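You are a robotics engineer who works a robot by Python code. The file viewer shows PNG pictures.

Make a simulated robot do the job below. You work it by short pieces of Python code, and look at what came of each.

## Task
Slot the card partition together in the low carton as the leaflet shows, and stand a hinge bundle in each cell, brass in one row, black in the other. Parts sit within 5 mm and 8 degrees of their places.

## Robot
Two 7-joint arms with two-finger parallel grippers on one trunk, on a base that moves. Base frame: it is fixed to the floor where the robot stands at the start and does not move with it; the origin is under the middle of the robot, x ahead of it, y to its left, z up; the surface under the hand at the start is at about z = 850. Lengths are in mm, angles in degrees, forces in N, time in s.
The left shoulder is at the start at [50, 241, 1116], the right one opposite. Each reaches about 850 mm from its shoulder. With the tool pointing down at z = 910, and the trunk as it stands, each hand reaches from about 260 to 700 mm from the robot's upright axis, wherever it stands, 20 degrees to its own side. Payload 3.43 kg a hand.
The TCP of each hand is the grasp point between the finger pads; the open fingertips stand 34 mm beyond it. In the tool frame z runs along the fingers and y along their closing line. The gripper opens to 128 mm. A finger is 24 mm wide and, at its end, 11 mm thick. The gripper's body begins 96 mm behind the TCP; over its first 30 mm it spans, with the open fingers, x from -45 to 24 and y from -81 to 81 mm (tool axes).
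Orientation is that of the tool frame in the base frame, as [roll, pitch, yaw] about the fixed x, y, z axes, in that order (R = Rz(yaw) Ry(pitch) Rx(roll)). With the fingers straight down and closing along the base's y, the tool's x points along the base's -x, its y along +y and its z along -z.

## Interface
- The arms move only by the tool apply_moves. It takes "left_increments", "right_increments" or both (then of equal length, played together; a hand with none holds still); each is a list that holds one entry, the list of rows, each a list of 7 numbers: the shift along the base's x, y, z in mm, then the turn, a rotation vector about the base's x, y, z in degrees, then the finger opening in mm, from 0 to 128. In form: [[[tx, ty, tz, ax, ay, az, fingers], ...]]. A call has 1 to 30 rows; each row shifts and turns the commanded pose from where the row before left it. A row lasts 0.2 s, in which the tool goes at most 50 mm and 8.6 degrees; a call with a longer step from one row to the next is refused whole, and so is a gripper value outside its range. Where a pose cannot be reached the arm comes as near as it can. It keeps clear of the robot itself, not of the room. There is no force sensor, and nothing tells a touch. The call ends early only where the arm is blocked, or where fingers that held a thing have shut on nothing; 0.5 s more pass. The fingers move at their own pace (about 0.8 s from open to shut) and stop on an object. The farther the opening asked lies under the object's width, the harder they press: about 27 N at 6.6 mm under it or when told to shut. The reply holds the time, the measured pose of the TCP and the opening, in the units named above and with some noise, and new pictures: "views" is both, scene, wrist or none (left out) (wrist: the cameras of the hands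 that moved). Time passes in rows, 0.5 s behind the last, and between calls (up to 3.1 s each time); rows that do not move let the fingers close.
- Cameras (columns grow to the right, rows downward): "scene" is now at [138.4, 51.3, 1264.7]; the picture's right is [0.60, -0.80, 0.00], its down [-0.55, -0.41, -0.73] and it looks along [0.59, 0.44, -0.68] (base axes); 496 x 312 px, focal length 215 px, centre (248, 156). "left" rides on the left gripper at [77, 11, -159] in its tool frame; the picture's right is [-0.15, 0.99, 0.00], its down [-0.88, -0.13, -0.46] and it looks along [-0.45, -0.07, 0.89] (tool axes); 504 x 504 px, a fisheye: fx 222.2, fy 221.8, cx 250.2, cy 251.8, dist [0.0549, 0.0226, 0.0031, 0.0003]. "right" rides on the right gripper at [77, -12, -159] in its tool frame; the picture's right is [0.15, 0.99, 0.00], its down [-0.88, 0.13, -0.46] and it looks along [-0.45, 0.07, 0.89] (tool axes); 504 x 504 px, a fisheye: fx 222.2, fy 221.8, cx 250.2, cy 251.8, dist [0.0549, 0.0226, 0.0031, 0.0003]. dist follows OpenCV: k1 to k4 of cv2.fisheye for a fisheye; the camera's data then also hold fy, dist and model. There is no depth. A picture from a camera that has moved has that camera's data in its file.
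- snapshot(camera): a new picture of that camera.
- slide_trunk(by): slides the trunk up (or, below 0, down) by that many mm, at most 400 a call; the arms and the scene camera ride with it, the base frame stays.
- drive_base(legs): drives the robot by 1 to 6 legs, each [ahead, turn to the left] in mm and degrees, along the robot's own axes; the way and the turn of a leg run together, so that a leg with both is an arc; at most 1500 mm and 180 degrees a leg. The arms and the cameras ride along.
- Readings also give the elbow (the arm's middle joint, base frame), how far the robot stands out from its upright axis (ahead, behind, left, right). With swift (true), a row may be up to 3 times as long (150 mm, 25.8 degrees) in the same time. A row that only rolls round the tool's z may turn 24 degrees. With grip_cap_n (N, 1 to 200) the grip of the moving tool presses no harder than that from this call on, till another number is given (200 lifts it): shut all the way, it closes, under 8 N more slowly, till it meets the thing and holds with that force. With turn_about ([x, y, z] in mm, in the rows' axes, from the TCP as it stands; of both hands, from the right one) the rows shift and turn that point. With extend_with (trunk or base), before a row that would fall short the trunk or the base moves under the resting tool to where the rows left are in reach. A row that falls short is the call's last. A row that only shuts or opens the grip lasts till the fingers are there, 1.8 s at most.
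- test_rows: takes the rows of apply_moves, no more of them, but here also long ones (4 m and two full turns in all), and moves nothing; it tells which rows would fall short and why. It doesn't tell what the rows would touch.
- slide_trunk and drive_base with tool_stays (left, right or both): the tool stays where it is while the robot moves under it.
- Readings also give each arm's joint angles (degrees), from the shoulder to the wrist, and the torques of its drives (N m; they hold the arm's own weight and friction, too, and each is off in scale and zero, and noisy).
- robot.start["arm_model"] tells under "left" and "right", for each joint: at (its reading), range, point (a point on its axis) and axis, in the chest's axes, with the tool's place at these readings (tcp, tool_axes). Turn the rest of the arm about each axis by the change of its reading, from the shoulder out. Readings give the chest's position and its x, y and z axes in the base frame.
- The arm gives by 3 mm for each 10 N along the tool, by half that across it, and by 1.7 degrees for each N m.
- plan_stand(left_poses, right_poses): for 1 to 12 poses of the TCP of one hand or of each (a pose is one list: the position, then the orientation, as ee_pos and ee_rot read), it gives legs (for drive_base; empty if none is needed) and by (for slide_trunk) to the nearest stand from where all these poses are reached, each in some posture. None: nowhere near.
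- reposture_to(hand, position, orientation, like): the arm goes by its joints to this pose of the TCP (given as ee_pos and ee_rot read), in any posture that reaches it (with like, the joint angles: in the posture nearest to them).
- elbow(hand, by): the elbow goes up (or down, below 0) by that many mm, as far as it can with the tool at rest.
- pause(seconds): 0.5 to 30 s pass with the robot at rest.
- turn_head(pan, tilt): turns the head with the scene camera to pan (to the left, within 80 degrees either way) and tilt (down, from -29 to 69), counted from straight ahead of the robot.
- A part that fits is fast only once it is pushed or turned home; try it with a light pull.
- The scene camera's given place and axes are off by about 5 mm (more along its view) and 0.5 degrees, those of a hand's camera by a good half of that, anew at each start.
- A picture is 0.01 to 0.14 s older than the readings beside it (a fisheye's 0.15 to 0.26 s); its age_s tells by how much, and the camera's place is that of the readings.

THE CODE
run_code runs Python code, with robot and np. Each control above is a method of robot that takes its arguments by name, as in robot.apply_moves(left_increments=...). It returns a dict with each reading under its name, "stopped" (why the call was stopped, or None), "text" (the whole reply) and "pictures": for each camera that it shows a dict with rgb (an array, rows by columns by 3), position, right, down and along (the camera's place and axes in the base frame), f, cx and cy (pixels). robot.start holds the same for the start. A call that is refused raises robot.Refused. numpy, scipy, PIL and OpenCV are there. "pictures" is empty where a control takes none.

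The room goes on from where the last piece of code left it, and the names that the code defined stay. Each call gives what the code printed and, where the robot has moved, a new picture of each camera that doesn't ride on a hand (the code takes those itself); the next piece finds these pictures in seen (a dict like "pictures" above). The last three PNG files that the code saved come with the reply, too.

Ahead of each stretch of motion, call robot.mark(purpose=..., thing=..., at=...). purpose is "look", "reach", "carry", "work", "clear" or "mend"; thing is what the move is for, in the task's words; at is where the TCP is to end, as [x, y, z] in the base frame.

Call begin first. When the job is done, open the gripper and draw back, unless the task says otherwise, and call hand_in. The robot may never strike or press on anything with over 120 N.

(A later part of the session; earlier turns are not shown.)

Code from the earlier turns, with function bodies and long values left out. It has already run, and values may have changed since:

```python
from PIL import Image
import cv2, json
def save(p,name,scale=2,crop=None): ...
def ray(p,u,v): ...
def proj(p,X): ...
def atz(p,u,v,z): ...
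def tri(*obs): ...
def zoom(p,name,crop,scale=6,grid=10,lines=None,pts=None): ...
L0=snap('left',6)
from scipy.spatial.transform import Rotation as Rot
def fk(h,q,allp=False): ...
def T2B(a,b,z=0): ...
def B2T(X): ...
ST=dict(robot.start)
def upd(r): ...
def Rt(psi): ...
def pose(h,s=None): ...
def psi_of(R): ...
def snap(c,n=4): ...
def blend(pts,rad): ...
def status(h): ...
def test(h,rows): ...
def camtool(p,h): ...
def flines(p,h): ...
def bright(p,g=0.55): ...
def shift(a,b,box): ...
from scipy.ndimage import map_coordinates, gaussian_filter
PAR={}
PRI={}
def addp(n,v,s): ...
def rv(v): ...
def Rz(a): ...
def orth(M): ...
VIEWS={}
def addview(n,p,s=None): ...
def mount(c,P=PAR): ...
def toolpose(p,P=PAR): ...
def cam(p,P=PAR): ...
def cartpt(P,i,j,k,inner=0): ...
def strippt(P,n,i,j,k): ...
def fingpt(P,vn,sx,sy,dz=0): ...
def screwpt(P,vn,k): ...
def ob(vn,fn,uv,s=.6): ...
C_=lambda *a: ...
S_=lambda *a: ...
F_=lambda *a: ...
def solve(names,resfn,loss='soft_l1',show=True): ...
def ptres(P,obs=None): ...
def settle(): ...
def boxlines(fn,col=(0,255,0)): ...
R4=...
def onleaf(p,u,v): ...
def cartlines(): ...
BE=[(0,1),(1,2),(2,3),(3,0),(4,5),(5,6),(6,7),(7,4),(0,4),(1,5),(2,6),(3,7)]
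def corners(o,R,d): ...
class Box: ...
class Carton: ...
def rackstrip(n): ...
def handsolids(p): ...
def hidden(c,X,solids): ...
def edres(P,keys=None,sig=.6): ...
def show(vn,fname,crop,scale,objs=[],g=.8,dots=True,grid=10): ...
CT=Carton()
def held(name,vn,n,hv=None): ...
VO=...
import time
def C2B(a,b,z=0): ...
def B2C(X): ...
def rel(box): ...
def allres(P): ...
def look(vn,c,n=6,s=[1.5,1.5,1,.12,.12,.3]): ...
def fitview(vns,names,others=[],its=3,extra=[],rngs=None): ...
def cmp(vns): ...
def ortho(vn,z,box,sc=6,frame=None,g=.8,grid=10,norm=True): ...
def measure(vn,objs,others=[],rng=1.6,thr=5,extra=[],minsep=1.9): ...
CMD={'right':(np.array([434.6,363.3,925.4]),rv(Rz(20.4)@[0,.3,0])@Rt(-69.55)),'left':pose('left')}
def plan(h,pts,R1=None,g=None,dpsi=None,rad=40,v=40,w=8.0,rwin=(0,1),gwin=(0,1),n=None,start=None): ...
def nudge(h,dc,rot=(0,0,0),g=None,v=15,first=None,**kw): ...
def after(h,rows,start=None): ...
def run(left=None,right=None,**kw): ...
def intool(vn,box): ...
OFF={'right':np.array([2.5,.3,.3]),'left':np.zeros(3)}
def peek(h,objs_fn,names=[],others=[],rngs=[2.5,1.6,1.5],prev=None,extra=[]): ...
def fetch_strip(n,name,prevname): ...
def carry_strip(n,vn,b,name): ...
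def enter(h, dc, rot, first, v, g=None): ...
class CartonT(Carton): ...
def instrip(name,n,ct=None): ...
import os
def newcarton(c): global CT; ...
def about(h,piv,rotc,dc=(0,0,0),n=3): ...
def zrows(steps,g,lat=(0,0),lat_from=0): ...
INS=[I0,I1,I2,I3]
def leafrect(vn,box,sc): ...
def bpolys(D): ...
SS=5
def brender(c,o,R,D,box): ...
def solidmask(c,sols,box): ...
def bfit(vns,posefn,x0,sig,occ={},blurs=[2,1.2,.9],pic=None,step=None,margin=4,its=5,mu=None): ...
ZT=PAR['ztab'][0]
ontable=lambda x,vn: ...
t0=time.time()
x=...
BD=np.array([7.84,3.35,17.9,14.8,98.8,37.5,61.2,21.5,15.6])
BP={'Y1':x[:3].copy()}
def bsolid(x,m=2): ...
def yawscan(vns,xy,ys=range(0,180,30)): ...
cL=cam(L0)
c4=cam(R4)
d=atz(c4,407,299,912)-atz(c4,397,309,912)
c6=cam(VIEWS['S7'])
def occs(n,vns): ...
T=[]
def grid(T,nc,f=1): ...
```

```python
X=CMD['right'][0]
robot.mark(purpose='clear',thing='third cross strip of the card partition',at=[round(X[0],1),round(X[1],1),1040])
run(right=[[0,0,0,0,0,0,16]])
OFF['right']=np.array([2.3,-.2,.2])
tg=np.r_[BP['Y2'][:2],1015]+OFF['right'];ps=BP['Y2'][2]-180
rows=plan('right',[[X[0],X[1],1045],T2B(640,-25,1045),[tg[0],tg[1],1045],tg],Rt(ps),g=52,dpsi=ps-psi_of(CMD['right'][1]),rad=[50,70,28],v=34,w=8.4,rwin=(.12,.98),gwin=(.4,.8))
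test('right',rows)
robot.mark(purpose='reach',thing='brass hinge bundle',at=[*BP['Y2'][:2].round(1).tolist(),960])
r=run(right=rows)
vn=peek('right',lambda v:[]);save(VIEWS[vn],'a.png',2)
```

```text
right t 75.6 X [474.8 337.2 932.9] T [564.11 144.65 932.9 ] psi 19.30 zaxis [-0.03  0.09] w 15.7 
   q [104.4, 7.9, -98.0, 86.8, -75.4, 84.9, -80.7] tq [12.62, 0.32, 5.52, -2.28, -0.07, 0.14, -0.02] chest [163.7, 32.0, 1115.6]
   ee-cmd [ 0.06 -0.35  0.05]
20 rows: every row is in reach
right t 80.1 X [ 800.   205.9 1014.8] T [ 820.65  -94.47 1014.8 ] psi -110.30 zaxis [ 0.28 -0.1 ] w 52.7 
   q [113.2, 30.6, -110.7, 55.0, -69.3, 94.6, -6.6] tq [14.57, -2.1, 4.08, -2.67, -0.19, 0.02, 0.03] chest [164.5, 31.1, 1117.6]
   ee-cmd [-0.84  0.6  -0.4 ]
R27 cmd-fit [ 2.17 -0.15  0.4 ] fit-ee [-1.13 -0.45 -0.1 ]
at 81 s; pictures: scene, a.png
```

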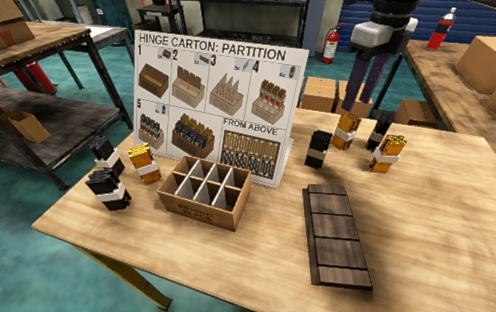

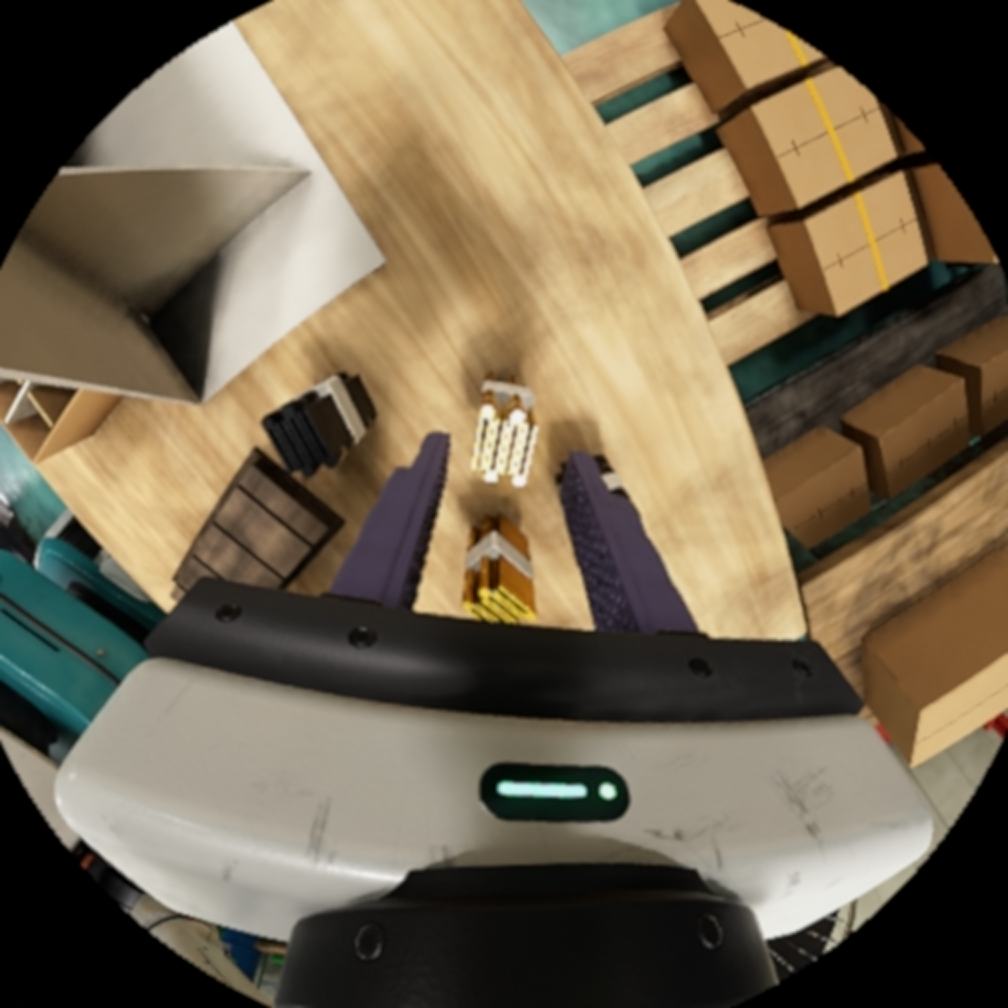

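```python
xb=bfit([vn],ontable,BP['Y2'],[4,4,8],pic='a.png',step=[.4,.4,1]);BP['Y2']=xb
Xt,Rtt=toolpose(VIEWS[vn]);Xc,Rc=CMD['right']
tg=Xc+np.r_[xb[:2],958]-Xt;print(tg-Xc,psi_of(Rtt),psi_of(Rc))
zoom(bright(VIEWS[vn],.6),'b.png',(0,0,300,220),4,0)
run(right=plan('right',[[tg[0],tg[1],Xc[2]-15],tg],Rt(xb[2]-180),g=44,v=18,rad=8,rwin=(0,.4)))
vn=peek('right',lambda v:[])
RL=np.diag([-1.,1,-1])
def inhand(k):
    # x: top centre in tool axes (3), tilts about tool x,y and turn about z; k: 0 flats, 90 knuckles
    def fn(x,vn,hv=None):
        X,R=toolpose(VIEWS[hv or HV.get(vn,vn)]);Rl=rv(x[3:6])@RL@Rz(k);return X+R@(np.array(x[:3])-Rl@[0,0,BD[4]]),R@Rl,BD
    return fn
HV={}
def totool(xb,vn,k):
    X,R=toolpose(VIEWS[vn]);best=None
    for f in [0,180]:
        r_=Rot.from_matrix(R.T@Rz(xb[2]+f)@(RL@Rz(k)).T).as_rotvec(degrees=True)
        if best is None or np.linalg.norm(r_)<np.linalg.norm(best): best=r_
    return np.r_[R.T@(np.array([xb[0],xb[1],ZT+BD[4]])-X),best]
xb=bfit([vn],ontable,xb,[3,3,5],pic='c.png',step=[.4,.4,1]);HB=totool(xb,vn,0);print(HB)
```

```text
bfit [797.24 202.99  67.72] +- [0.04 0.06 0.15] rms 14.1
[ -1.43  -2.46 -56.8 ] -110.22164257497153 -109.75363826823086
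right t 82.2 X [800.2 204.  958.4] T [820.16 -96.32 958.4 ] psi -113.00 zaxis [ 0.28 -0.12] w 42.8 
   q [109.7, 33.0, -113.6, 60.7, -70.0, 87.5, -1.8] tq [14.72, -2.19, 4.47, -2.63, -0.13, 0.14, -0.02] chest [164.5, 31.1, 1117.7]
   ee-cmd [ 0.8   1.17 -0.  ]
R28 cmd-fit [ 1.68 -0.48  0.21] fit-ee [-2.48 -0.68 -0.4 ]
bfit [797.17 203.    67.83] +- [0.03 0.04 0.1 ] rms 23.7
[-0.53 -0.44  8.17  0.33 -0.12 -0.82]
at 83 s; pictures: scene, a.png, b.png, c.png
```

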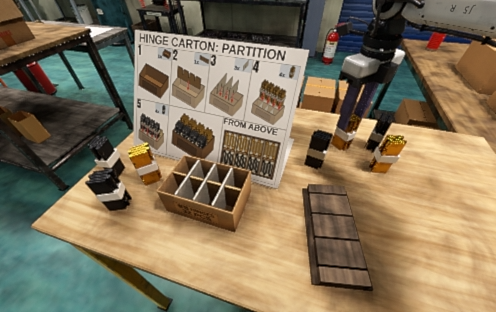

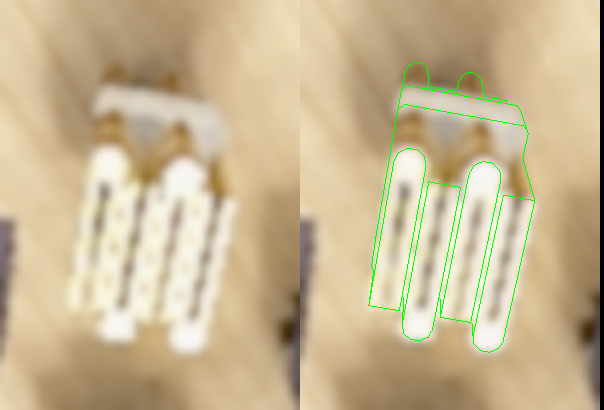

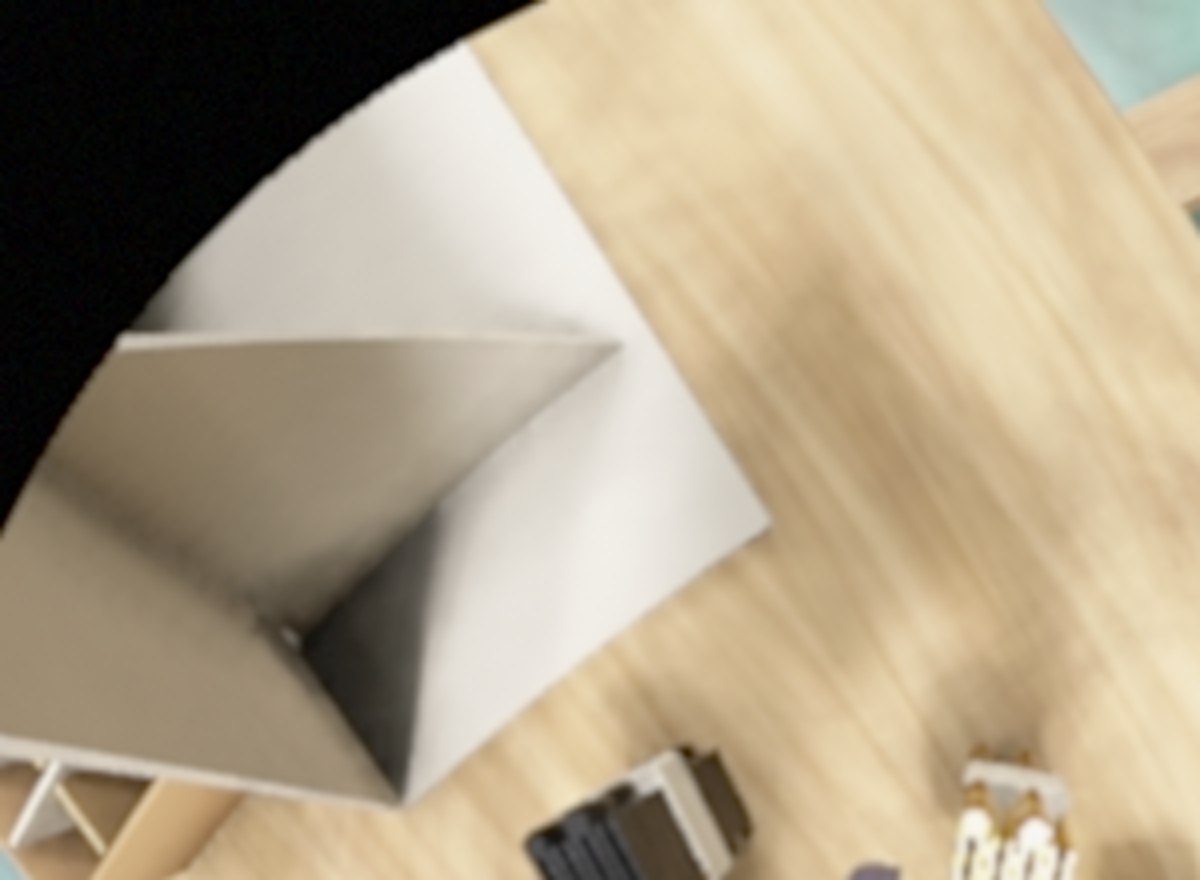

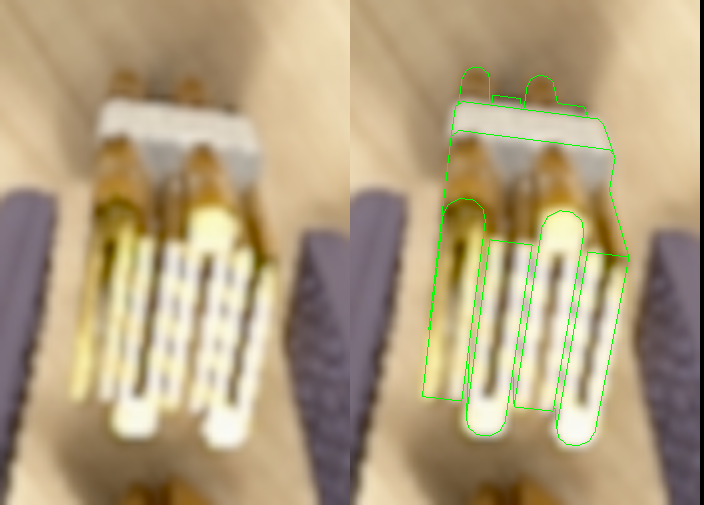

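```python
run(right=[[0,0,0,0,0,0,0]]);assert 25<ST['right_gripper_width']<34
CELLB=[-58.4,-18.5,20.4,59.6];ROWA={'Y':26.3,'K':-25.7}
robot.mark(purpose='carry',thing='brass hinge bundle',at=C2B(ROWA['Y'],CELLB[2],961).round(1).tolist())
X=CMD['right'][0];cy=PAR[CT.name][2]
rows=plan('right',[X+[0,0,127]],Rt(cy-180),v=28,rwin=(.12,1));test('right',rows);run(right=rows)
vn=peek('right',lambda v:[]);save(VIEWS[vn],'a.png',2)
mu=HB*[1,0,1,0,1,0];HB=bfit([vn],inhand(0),mu,[1.5,.5,1,.5,1.5,1],pic='b.png',step=[.4,.4,.6,.4,.4,1])
```

```text
right t 83.5 X [800.1 204.2 958.6] T [820.14 -96.09 958.6 ] psi -112.80 zaxis [0.22 0.01] w 32.1 
   q [109.7, 33.1, -113.5, 60.7, -69.9, 87.5, -1.9] tq [13.99, -2.68, 4.36, -3.19, -0.15, 0.26, -0.01] chest [164.6, 31.1, 1117.7]
   ee-cmd [0.7  1.37 0.2 ]
9 rows: every row is in reach
right t 85.8 X [ 800.6  203.8 1085.9] T [ 820.46  -96.65 1085.9 ] psi -161.30 zaxis [-0.13  0.06] w 32.1 
   q [119.1, 25.1, -113.3, 43.9, -64.5, 102.2, 38.8] tq [17.07, -3.23, 4.21, -3.59, -0.19, 0.07, -0.05] chest [164.2, 32.1, 1117.5]
   ee-cmd [1.2  0.97 0.49]
R29 cmd-fit [ 1.4  -0.06 -0.18] fit-ee [-2.3  -0.6  -0.22]
bfit [-0.87 -0.18  9.78  0.53 -0.31  0.27] +- [0.26 0.09 0.49 0.11 0.16 0.21] rms 21.0
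at 86 s; pictures: scene, a.png, b.png
```

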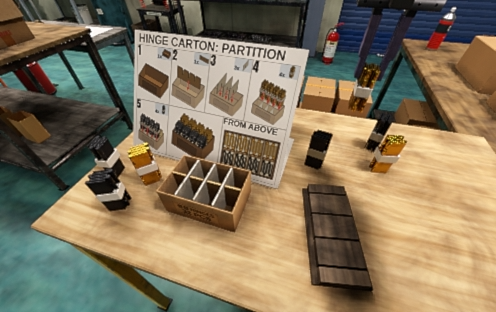

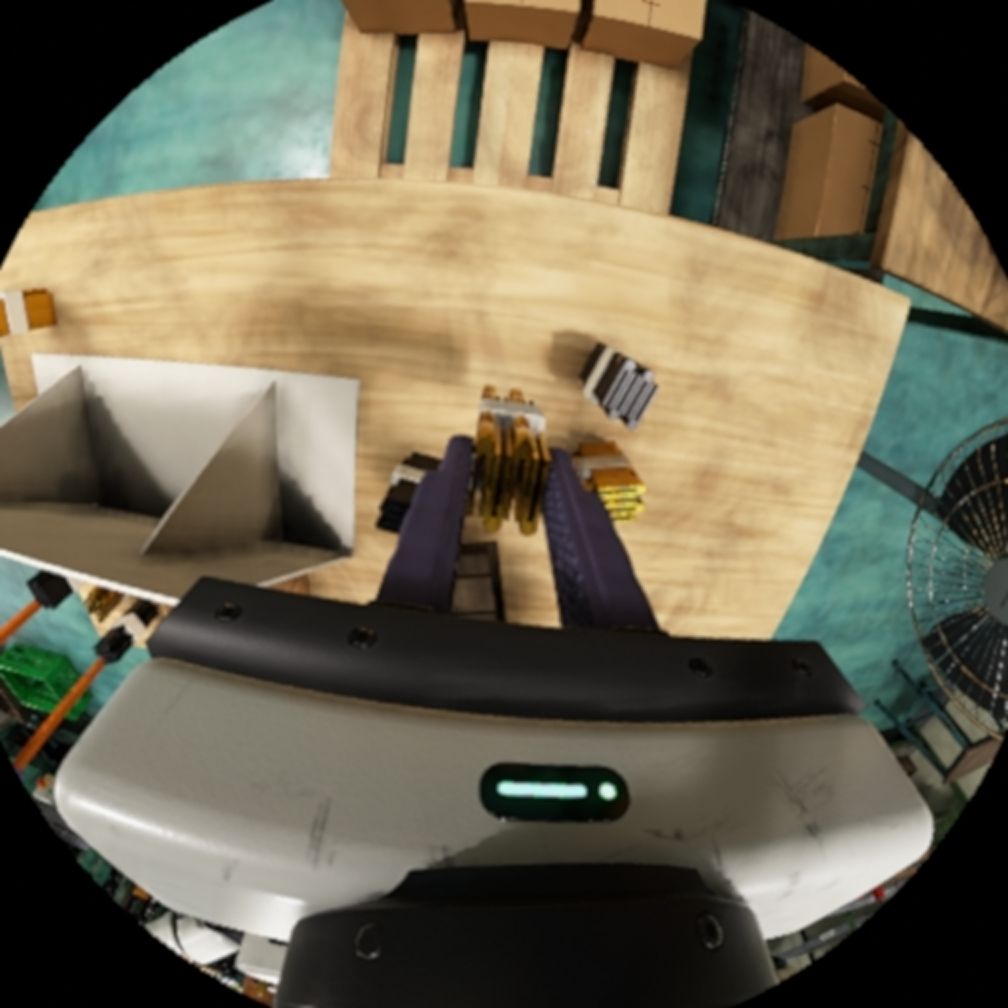

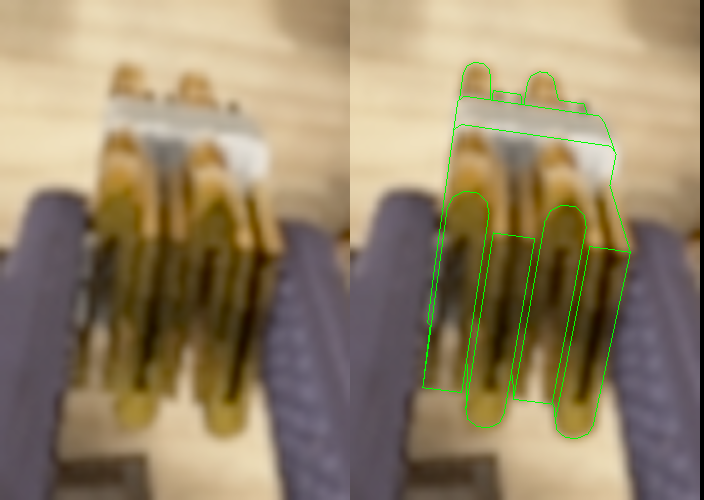

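```python
c=cam(VIEWS[vn]);a_,b_=atz(c,26,145.5,ZT),atz(c,28,162,ZT);print(a_,b_,B2T(a_),B2T(b_),np.linalg.norm(a_-b_))
zoom(bright(VIEWS[vn],.8),'a.png',(0,125,60,190),14)
for n in ['Y3','K4']: BP[n]=bfit([vn,'R27'],ontable,BP[n],[5,5,15],{v:occs(n,[v])[v] for v in [vn,'R27']},pic='b.png' if n=='K4' else 'c.png',step=[.5,.5,1.5])
print('foot corners',B2T(atz(c,16,177,ZT+3)),B2T(atz(c,180,190,ZT+3)))
```

```text
[694.83 691.56 851.22] [660.84 680.07 851.22] [896.51 396.62 851.22] [860.66 398.08 851.22] 35.879659543816075
bfit [771.26  92.88 120.56] +- [0.06 0.09 0.27] rms 14.6
bfit [845.98 130.64   2.15] +- [0.09 0.05 0.24] rms 9.9
foot corners [829.08 446.73 854.22] [805.17  31.07 854.22]
at 86 s; pictures: a.png, c.png, b.png
```

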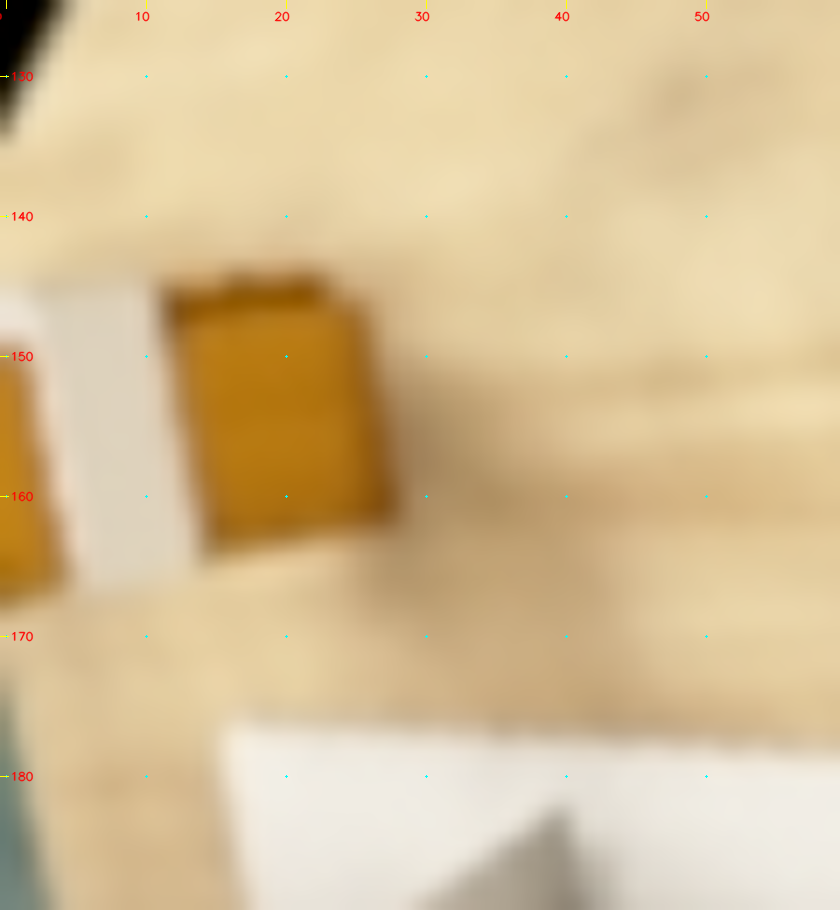

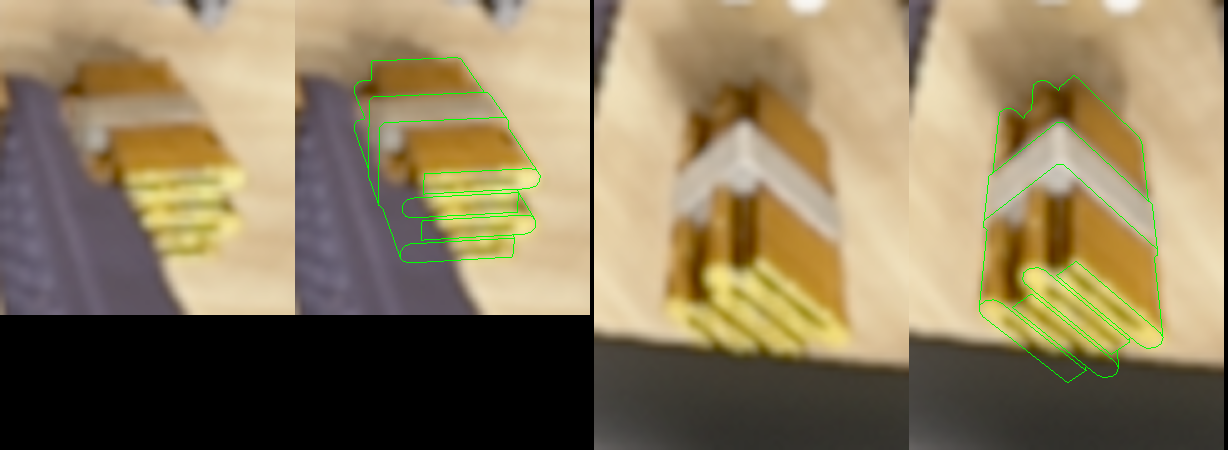

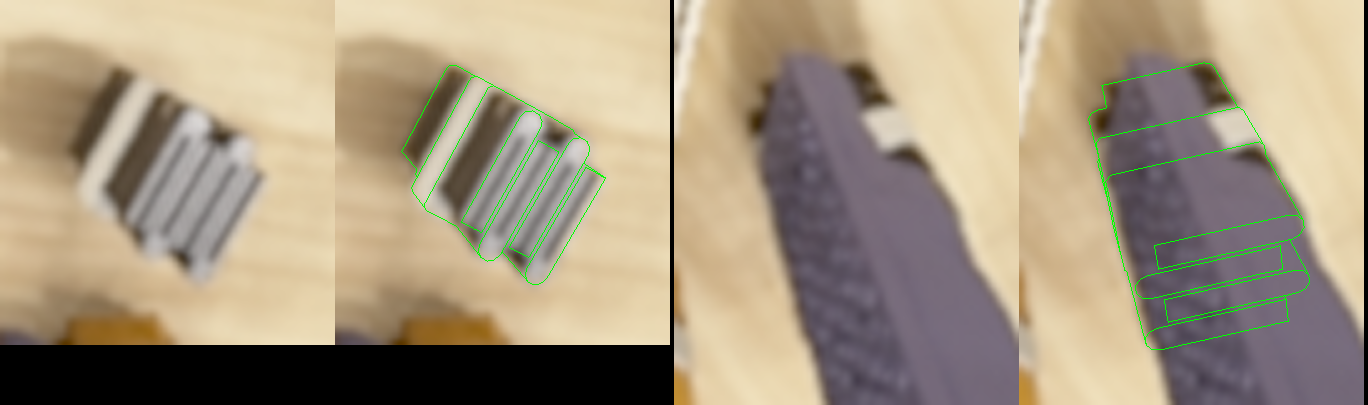

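```python
BP['Y4']=bfit([vn],ontable,[675,700,22],[8,8,10],pic='c.png',step=[.8,.8,2])
OFF['right']=np.array([1.8,-.3,.2]);PLACED={}
def tooltarget(h,HB,k,a,b,zbot,psi):
    # commanded pose that puts the held bundle upright with its foot's middle at carton (a,b,zbot)
    Rl=rv(HB[3:6])@RL@Rz(k);R=Rt(psi)@rv(HB[3:6]).T
    return C2B(a,b,zbot)-R@(np.array(HB[:3])-Rl@[0,0,BD[4]])+OFF[h],R
HB[3:6]*=.5
tg,Rg=tooltarget('right',HB,0,ROWA['Y'],CELLB[0],933,cy-180)
robot.mark(purpose='carry',thing='brass hinge bundle',at=C2B(ROWA['Y'],CELLB[0],963).round(1).tolist())
rows=plan('right',[T2B(630,-65,1085),[tg[0],tg[1],1075],tg],Rg,rad=[90,25],v=32);test('right',rows);run(right=rows)
def heldbox(HB,k,vn,m=3):
    def fn(P):
        o,R,D=inhand(k)(HB,vn);return o,R,(44+m,32+m,99.5)
    b=Box('held',fn,edges=[]);return b
def placedboxes(): return [Box('pl'+n,(lambda P,x=x:(C2B(x[0],x[1],854.5),Rz(P[CT.name][2]+x[2]),(46,34,100))),edges=[]) for n,x in PLACED.items()]
def brel(HB,k,vn):
    o,R,D=inhand(k)(HB,vn);Q=Rz(-PAR[CT.name][2])@R
    if Q[0,0]<0: Q=Q@Rz(180)
    return B2C(o),Rot.from_matrix(Q).as_rotvec(degrees=True)
def cellinfo(row,i):
    W,L,H,t,fl=PAR['cdim'];T=3.3
    bs=[-L/2+t]+sum([[PAR[n][1]-T/2,PAR[n][1]+T/2] for n in ['i3','i1','i2']],[])+[L/2-t];am=PAR['i0'][0]+np.radians(PAR['i0'][4])*69
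    ar=(am+T/2,W/2-t) if row=='Y' else (-W/2+t,am-T/2)
    return np.array([np.mean(ar),np.mean(bs[2*i:2*i+2])]),np.array([ar[1]-ar[0],bs[2*i+1]-bs[2*i]])
def over(h,k,row,i,crop,names=None,sig=[1,.7,.7,.4,.6,.7]):
    global HB,vn
    vn=peek(h,lambda v:[]);VO[vn]=[CT]+INS;oth=[heldbox(HB,k,vn)]+placedboxes()
    fitview([vn],[],oth,rngs=[2.5,1.8,1.5])
    if names is None: names=['i0','i1','i2','i3']
    if names:
        for n in names: PRI[n]=(PAR[n].copy(),np.array([.3,.3,.1,.2,.2,.1]))
        fitview([vn],names,oth,its=1)
    HB=bfit([vn],inhand(k),HB,sig,pic='b.png',step=[.4,.4,.6,.4,.4,1],blurs=[1.2,.9],margin=2)
    print('cmd-fit',CMD[h][0]-toolpose(VIEWS[vn])[0],'\nbundle',brel(HB,k,vn),'cell',cellinfo(row,i))
    hb=heldbox(HB,k,vn,1);hb.edges=BE;show(vn,'a.png',crop,6,VO[vn]+[hb]+placedboxes())
over('right',0,'Y',0,(125,125,335,300))
```

```text
bfit [674.22 701.96  24.08] +- [0.27 0.26 1.12] rms 10.2
15 rows: every row is in reach
right t 89.7 X [ 484.6  319.7 1042.7] T [ 566.98  124.8  1042.7 ] psi -161.20 zaxis [ 0.22 -0.03] w 32.1 
   q [126.6, 8.4, -108.0, 83.9, -52.8, 84.3, 90.4] tq [13.18, 1.94, 5.81, -5.93, -0.11, 0.27, -0.06] chest [163.9, 32.2, 1117.5]
   ee-cmd [-0.53  0.11  0.92]
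R30 cmd-fit [ 1.3  -0.01  0.2 ] fit-ee [-0.87 -0.1  -0.92]
fit n 259 med 0.23 [array([-2.95, -0.39,  0.26,  0.08,  0.03, -0.43])]
fit n 262 med 0.26 [array([-2.97, -0.47,  0.59,  0.08,  0.02, -0.35])]
bfit [-0.9  -0.05  9.67  0.15 -0.11 -0.15] +- [0.25 0.07 0.4  0.15 0.21 0.16] rms 17.2
cmd-fit [2.74 0.36 0.25] 
bundle (array([ 25.4 , -58.84, 933.06]), array([-0.01, -0.13, -0.44])) cell (array([ 25.96, -58.28]), array([48.59, 37.89]))
at 90 s; pictures: scene, c.png, b.png, a.png
```

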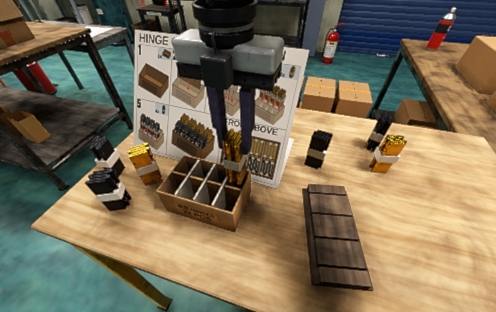

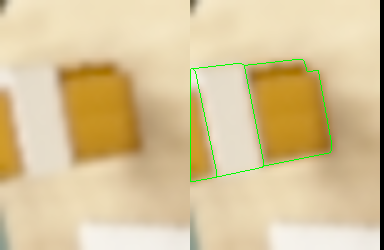

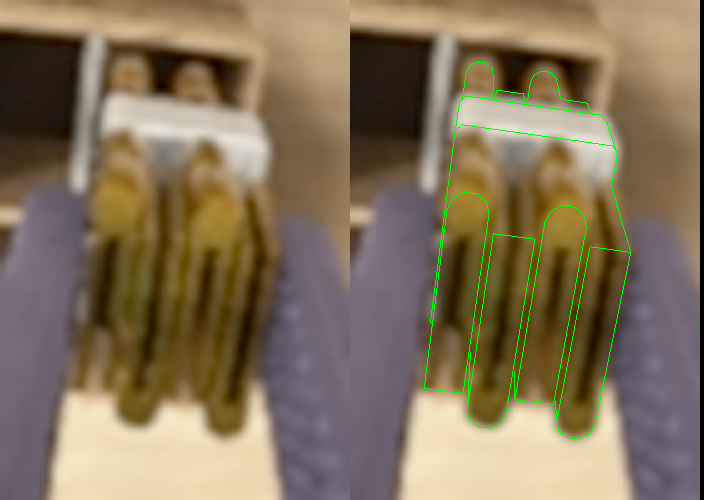

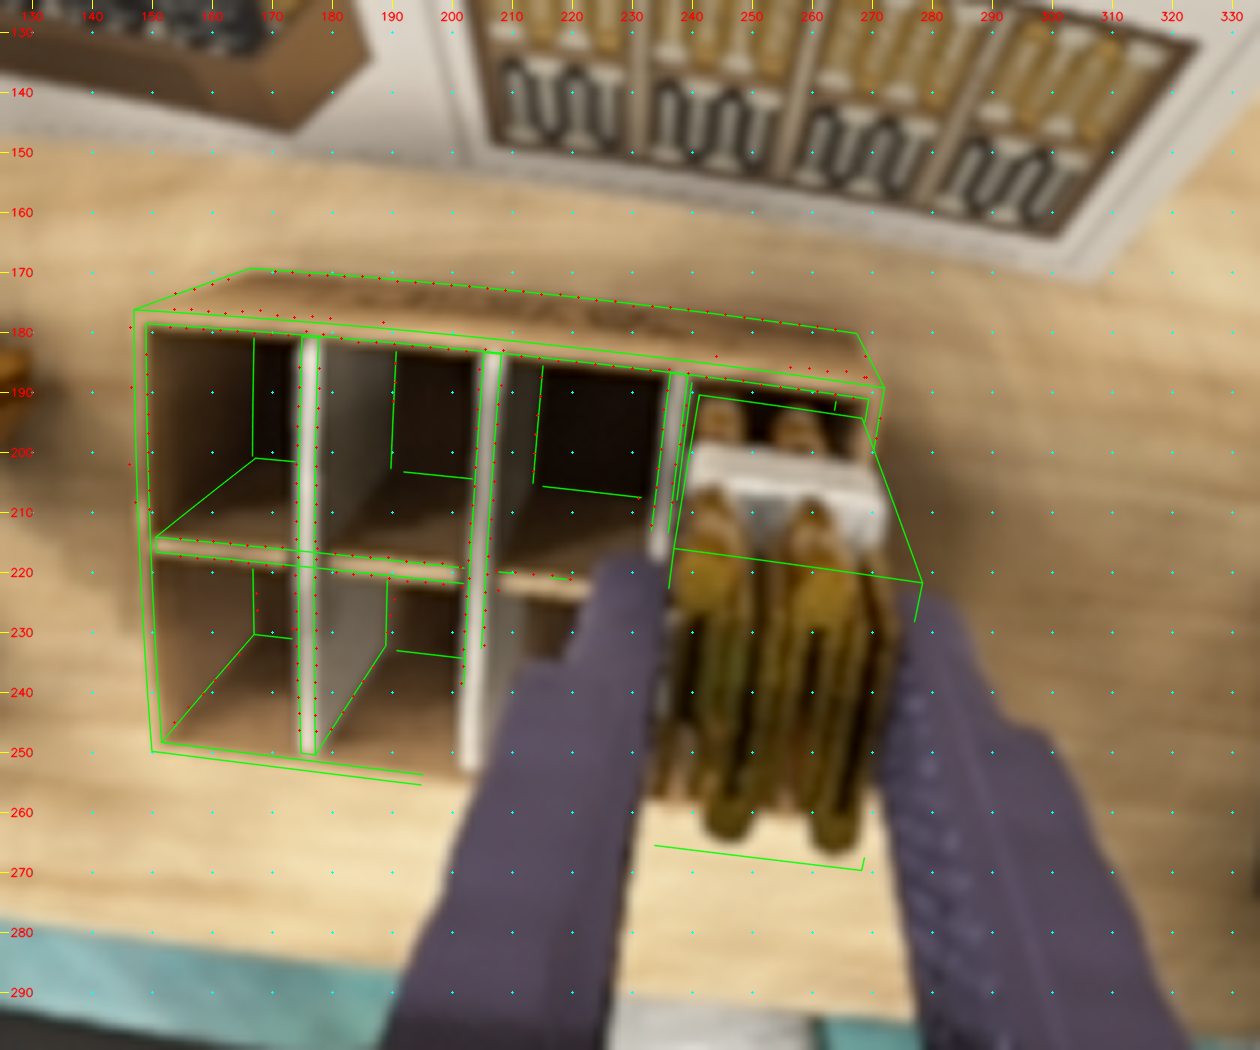

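```python
run(right=nudge('right',[.6,.5,-4],rot=[0,0,.3],n=2)+zrows([2,2,2,3,3],0))
over('right',0,'Y',0,(125,125,335,300),names=[])
```

```text
right t 92.0 X [ 485.3  320.2 1024.4] T [ 567.82  125.02 1024.4 ] psi -160.70 zaxis [ 0.16 -0.16] w 32.1 
   q [125.2, 8.4, -108.8, 85.2, -54.0, 82.4, 90.5] tq [14.27, 2.84, 6.04, -5.4, -0.16, 0.03, 0.02] chest [163.9, 32.3, 1117.5]
   ee-cmd [-0.23 -0.06 -1.38]
R31 cmd-fit [1.39 0.15 0.23] fit-ee [-1.36 -0.29  0.75]
fit n 291 med 0.26 [array([-2.58, -0.08, -2.05,  0.  , -0.12, -0.35])]
bfit [-0.92 -0.07  9.83  0.06 -0.18 -0.38] +- [0.26 0.08 0.43 0.16 0.21 0.21] rms 16.8
cmd-fit [3.1  0.63 1.31] 
bundle (array([ 25.36, -58.78, 915.83]), array([-0.18, -0.02,  0.18])) cell (array([ 25.96, -58.28]), array([48.59, 37.89]))
at 92 s; pictures: scene, b.png, a.png
```

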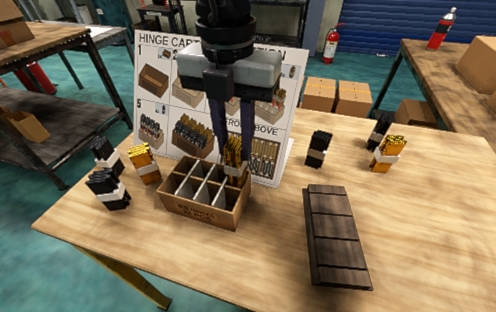

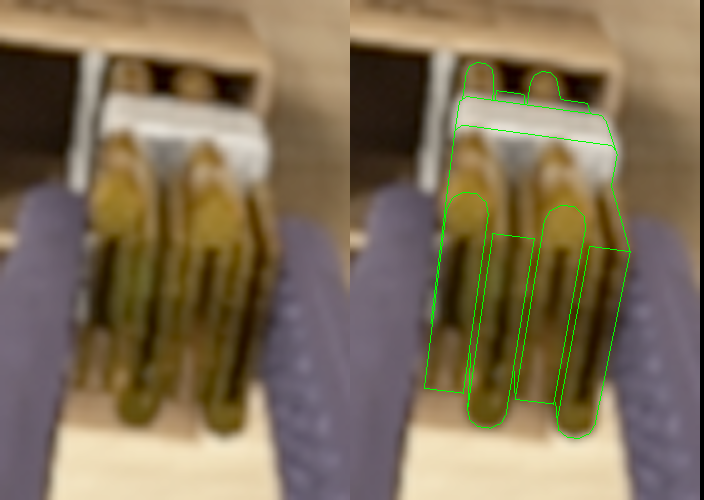

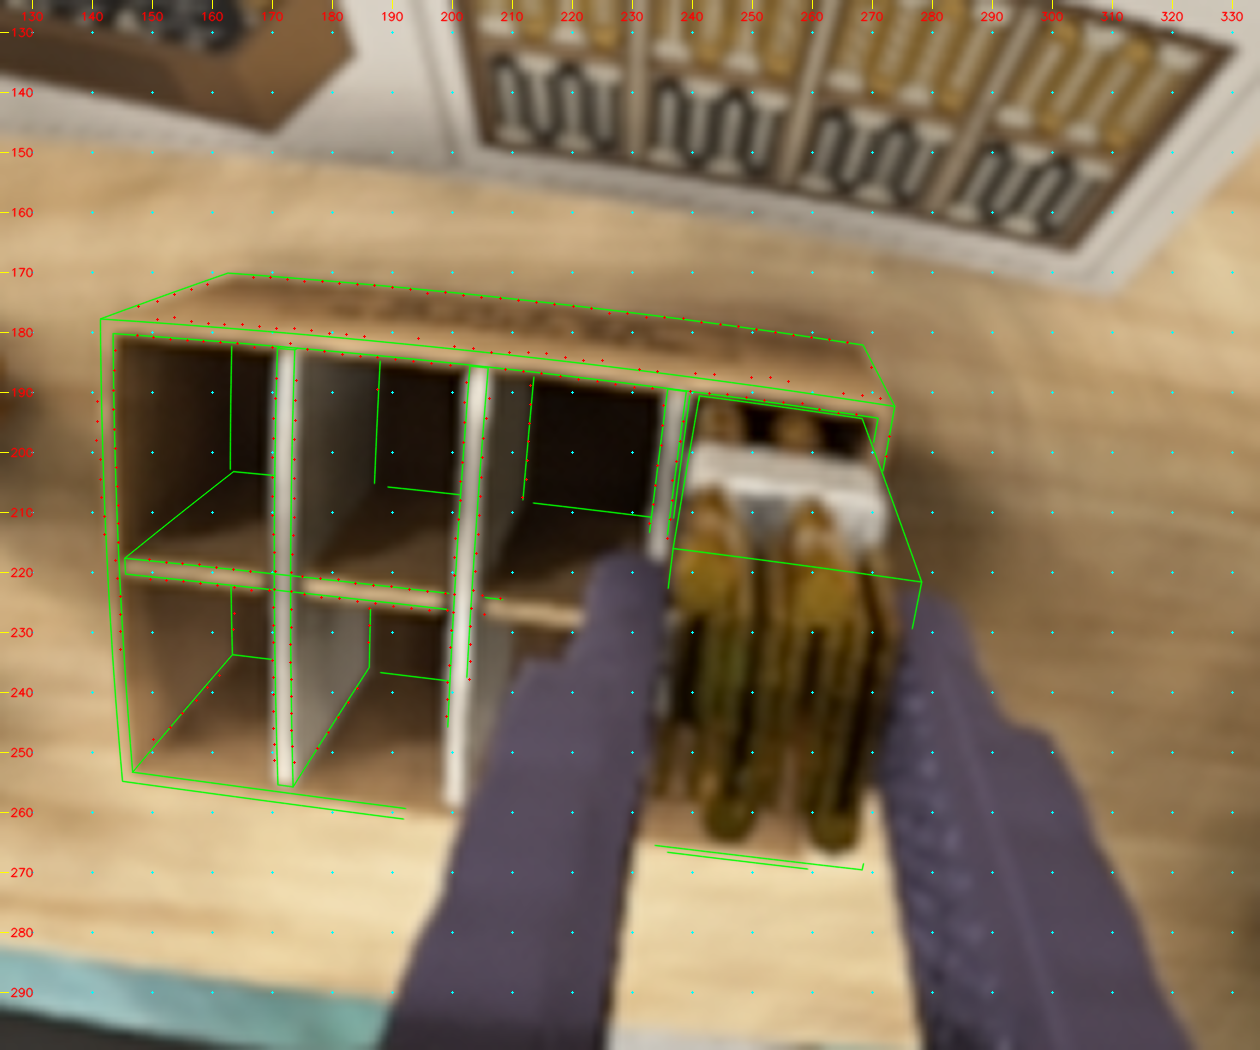

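```python
run(right=nudge('right',[.6,.3,960.7-CMD['right'][0][2]],v=10,first=4))
over('right',0,'Y',0,(110,140,320,310),names=[])
```

```text
right t 94.5 X [485.1 321.8 962. ] T [568.2  126.58 962.  ] psi -160.60 zaxis [0.41 0.04] w 32.1 
   q [120.3, 8.1, -112.5, 89.6, -59.0, 75.0, 93.5] tq [11.43, 1.43, 4.92, -4.01, 0.23, 0.07, -0.08] chest [163.7, 32.0, 1117.7]
   ee-cmd [-0.9   1.06  1.3 ]
R32 cmd-fit [ 1.79 -0.37 -0.42] fit-ee [-0.89 -0.69 -0.78]
fit n 374 med 0.17 [array([-2.41, -0.84, -0.54,  0.05, -0.22, -0.54])]
bfit [-0.91 -0.08  9.71  0.04  1.26 -0.49] +- [0.31 0.11 0.6  0.2  0.32 0.36] rms 16.0
cmd-fit [ 3.68  0.21 -0.64] 
bundle (array([ 28.47, -57.79, 852.87]), array([-0.14, -1.68,  0.25])) cell (array([ 25.96, -58.28]), array([48.59, 37.89]))
at 95 s; pictures: scene, b.png, a.png
```

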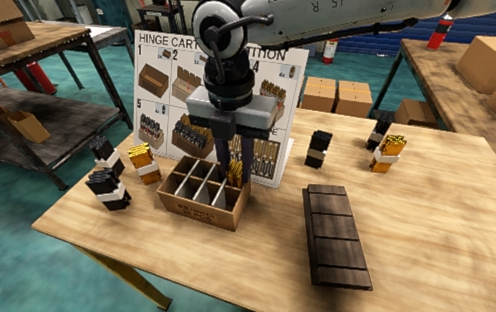

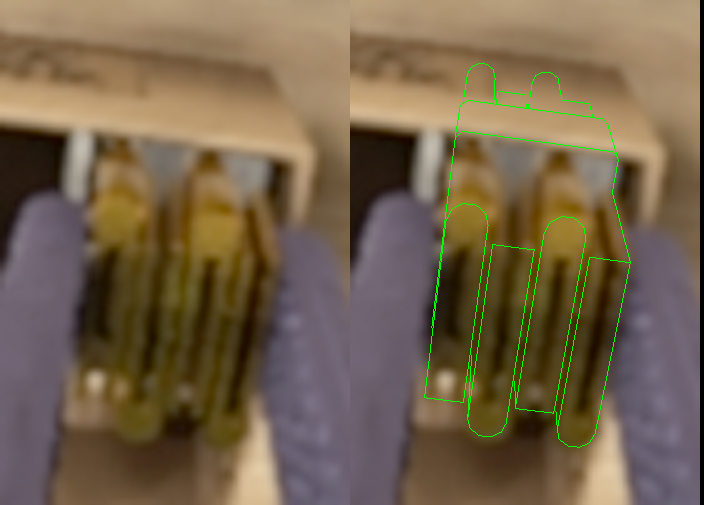

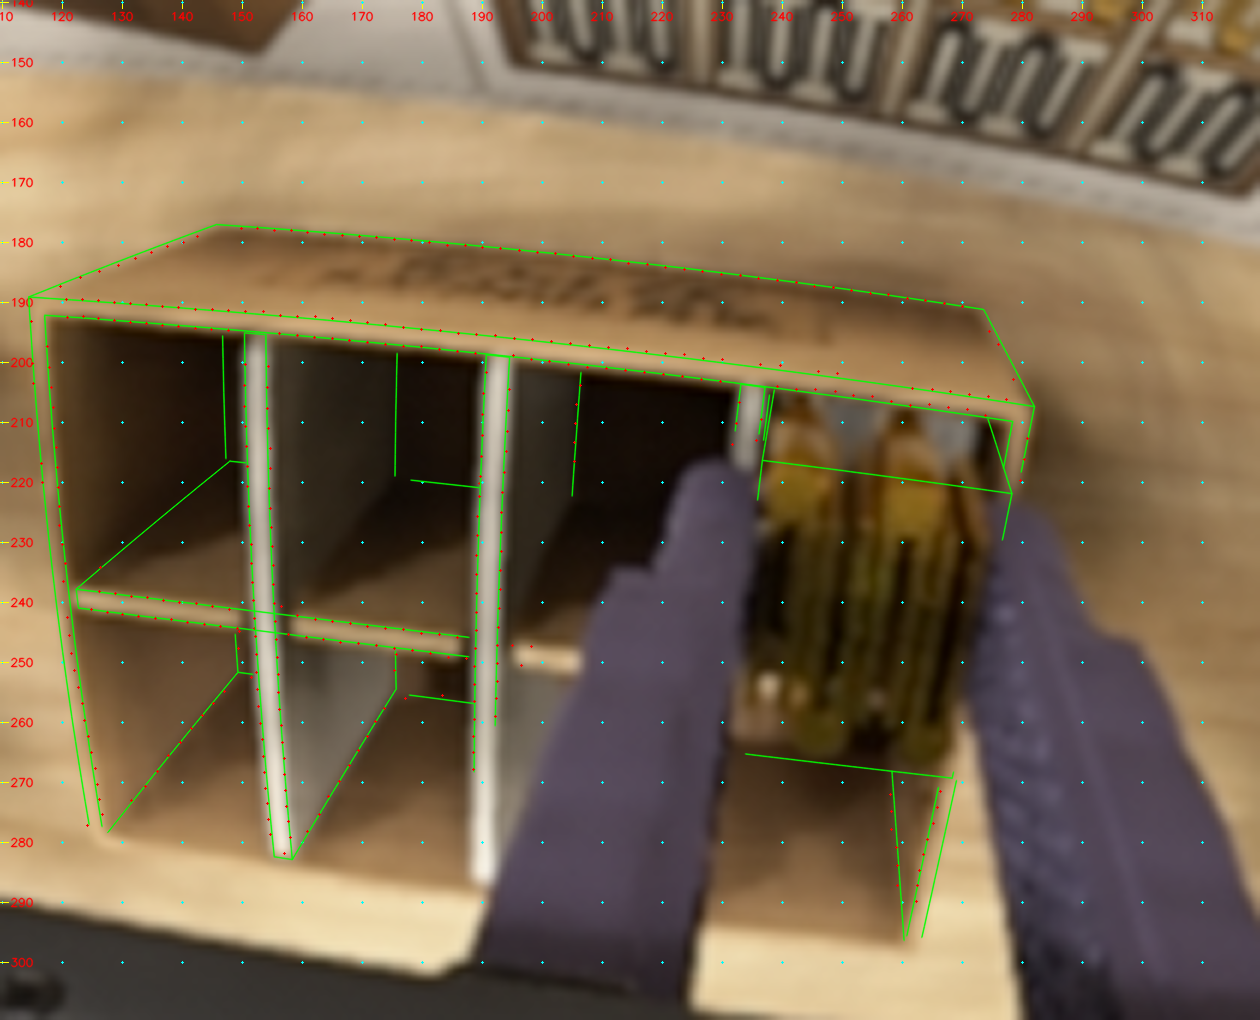

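```python
PLACED['Y2']=[25.8,-58,0]
def release(h,name,g):
    X=CMD[h][0];robot.mark(purpose='clear',thing=name,at=[round(X[0],1),round(X[1],1),1025]);run(**{h:[[0,0,0,0,0,0,g]]})
release('right','brass hinge bundle',44)
OFF['right']=np.array([2.3,0,.2])
X=CMD['right'][0];tg=np.r_[BP['Y3'][:2],1005]+OFF['right'];ps=BP['Y3'][2]-270
robot.mark(purpose='reach',thing='second brass hinge bundle',at=[*BP['Y3'][:2].round(1).tolist(),960])
rows=plan('right',[[X[0],X[1],1030],T2B(625,-30,1030),[tg[0],tg[1],1030],tg],Rt(ps),g=64,rad=[30,70,24],v=34,rwin=(.15,.9),gwin=(.3,.7));test('right',rows);run(right=rows)
vn=peek('right',lambda v:[]);xb=bfit([vn],ontable,BP['Y3'],[4,4,8],pic='a.png',step=[.4,.4,1]);print(totool(xb,vn,90))
```

```text
right t 95.8 X [484.7 320.4 959.6] T [567.33 125.42 959.6 ] psi -160.60 zaxis [0.32 0.01] w 43.8 
   q [120.1, 8.1, -112.6, 89.7, -59.1, 74.8, 93.5] tq [11.5, 0.78, 4.65, -4.08, -0.15, 0.14, -0.03] chest [163.4, 31.8, 1118.3]
   ee-cmd [-1.3  -0.34 -1.1 ]
16 rows: every row is in reach
right t 99.5 X [ 772.5   93.5 1005. ] T [ 754.7  -189.55 1005.  ] psi -149.90 zaxis [-0.09 -0.05] w 63.9 
   q [124.9, 52.5, -119.2, 84.5, -69.7, 91.7, 38.4] tq [10.87, -4.91, 5.19, -2.75, -0.21, 0.08, 0.0] chest [163.3, 31.9, 1118.4]
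   ee-cmd [-1.06  0.62 -0.2 ]
R33 cmd-fit [ 2.29 -0.24  0.33] fit-ee [-1.43 -0.28 -0.13]
bfit [771.11  93.12 121.4 ] +- [0.06 0.07 0.25] rms 16.1
[-0.11 -0.16 54.85  0.08  0.03 -1.34]
at 100 s; pictures: scene, a.png
```

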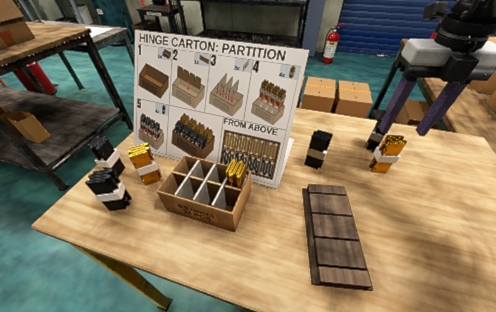

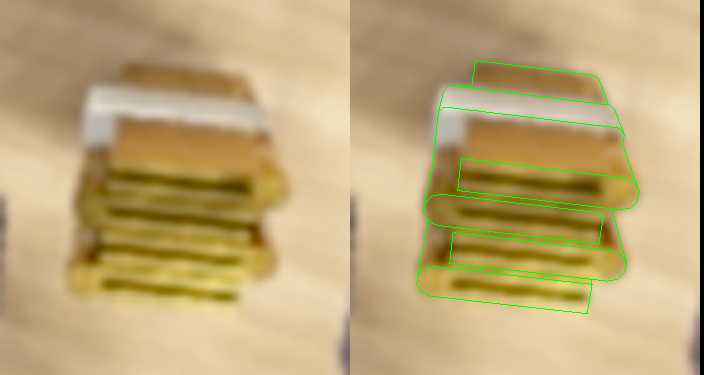

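```python
def grasp(h,xb,k,z,g):
    global HB,vn,ZG
    Xt,Rtt=toolpose(VIEWS[vn]);Xc,Rc=CMD[h];tg=Xc+np.r_[xb[:2],z]-Xt;e=totool(xb,vn,k)
    run(**{h:plan(h,[[tg[0],tg[1],Xc[2]-12],tg],Rt(psi_of(Rc)-e[5]*.85),g=g,v=16,rad=6,rwin=(0,.4))})
    vn=peek(h,lambda v:[]);xb=bfit([vn],ontable,xb,[3,3,5],step=[.4,.4,1]);e=totool(xb,vn,k);print('in tool',e)
    assert abs(e[0])<3 and abs(e[1])<2.5 and abs(e[5])<3
    run(**{h:[[0,0,0,0,0,0,0]]});HB=e*[1,0,1,0,1,0];ZG=CMD[h][0][2]
    assert abs(ST[h+'_gripper_width']-(44 if k else 32))<4
grasp('right',xb,90,961,56)
X=CMD['right'][0];cen=cellinfo('Y',1)[0];OFF['right']=np.array([2.4,.3,.2])
tg,Rg=tooltarget('right',HB,90,*cen,932,cy-90)
robot.mark(purpose='carry',thing='second brass hinge bundle',at=C2B(*cen,964).round(1).tolist())
rows=plan('right',[[X[0],X[1],1088],T2B(615,0,1088),[tg[0],tg[1],1088],tg],Rg,rad=[30,80,16],v=34,rwin=(.18,.88));test('right',rows);run(right=rows)
over('right',90,'Y',1,(170,110,340,280))
```

```text
right t 101.1 X [772.6  91.8 962.4] T [ 754.18 -191.17  962.4 ] psi -148.80 zaxis [ 0.1  -0.17] w 57.1 
   q [120.8, 54.0, -120.0, 87.3, -72.4, 86.8, 38.5] tq [10.73, -4.47, 5.3, -2.46, -0.15, 0.05, 0.01] chest [163.4, 31.9, 1118.4]
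   ee-cmd [-0.8  -1.08  1.07]
R34 cmd-fit [ 2.09  0.37 -0.26] fit-ee [-1.29  0.72 -0.91]
bfit [771.35  92.79 121.95] +- [0.04 0.05 0.19] rms 16.2
in tool [ 0.18 -0.23 11.56  0.11 -0.01 -0.77]
right t 102.9 X [772.6  92.  962.6] T [ 754.25 -190.99  962.6 ] psi -148.80 zaxis [ 0.1  -0.17] w 43.7 
   q [120.8, 54.0, -120.0, 87.3, -72.3, 86.8, 38.5] tq [10.72, -4.91, 5.33, -2.64, -0.11, 0.16, 0.0] chest [163.4, 31.9, 1118.4]
   ee-cmd [-0.8  -0.88  1.27]
19 rows: every row is in reach
right t 107.2 X [ 471.7  358.  1042.6] T [ 568.67  165.18 1042.6 ] psi -71.30 zaxis [0.25 0.19] w 43.7 
   q [118.6, 2.3, -98.9, 73.8, -60.9, 91.2, 2.4] tq [14.33, 2.89, 6.23, -4.78, -0.01, 0.21, -0.03] chest [163.7, 32.1, 1118.2]
   ee-cmd [0.18 0.39 0.04]
R35 cmd-fit [1.78 0.08 0.14] fit-ee [-1.96 -0.26 -0.47]
fit n 315 med 0.27 [array([-1.06, -1.  , -0.9 , -0.  ,  0.01, -0.25])]
fit n 314 med 0.27 [array([-0.91, -1.19, -0.42,  0.01,  0.01, -0.24])]
bfit [-0.09 -0.23 12.28 -0.5  -0.1  -0.64] +- [0.11 0.09 0.23 0.16 0.07 0.13] rms 18.0
cmd-fit [2.01 0.28 0.61] 
bundle (array([ 27.59, -18.87, 930.89]), array([-0.09, -0.82, -0.01])) cell (array([ 25.98, -18.56]), array([48.54, 35.36]))
at 108 s; pictures: scene, b.png, a.png
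```

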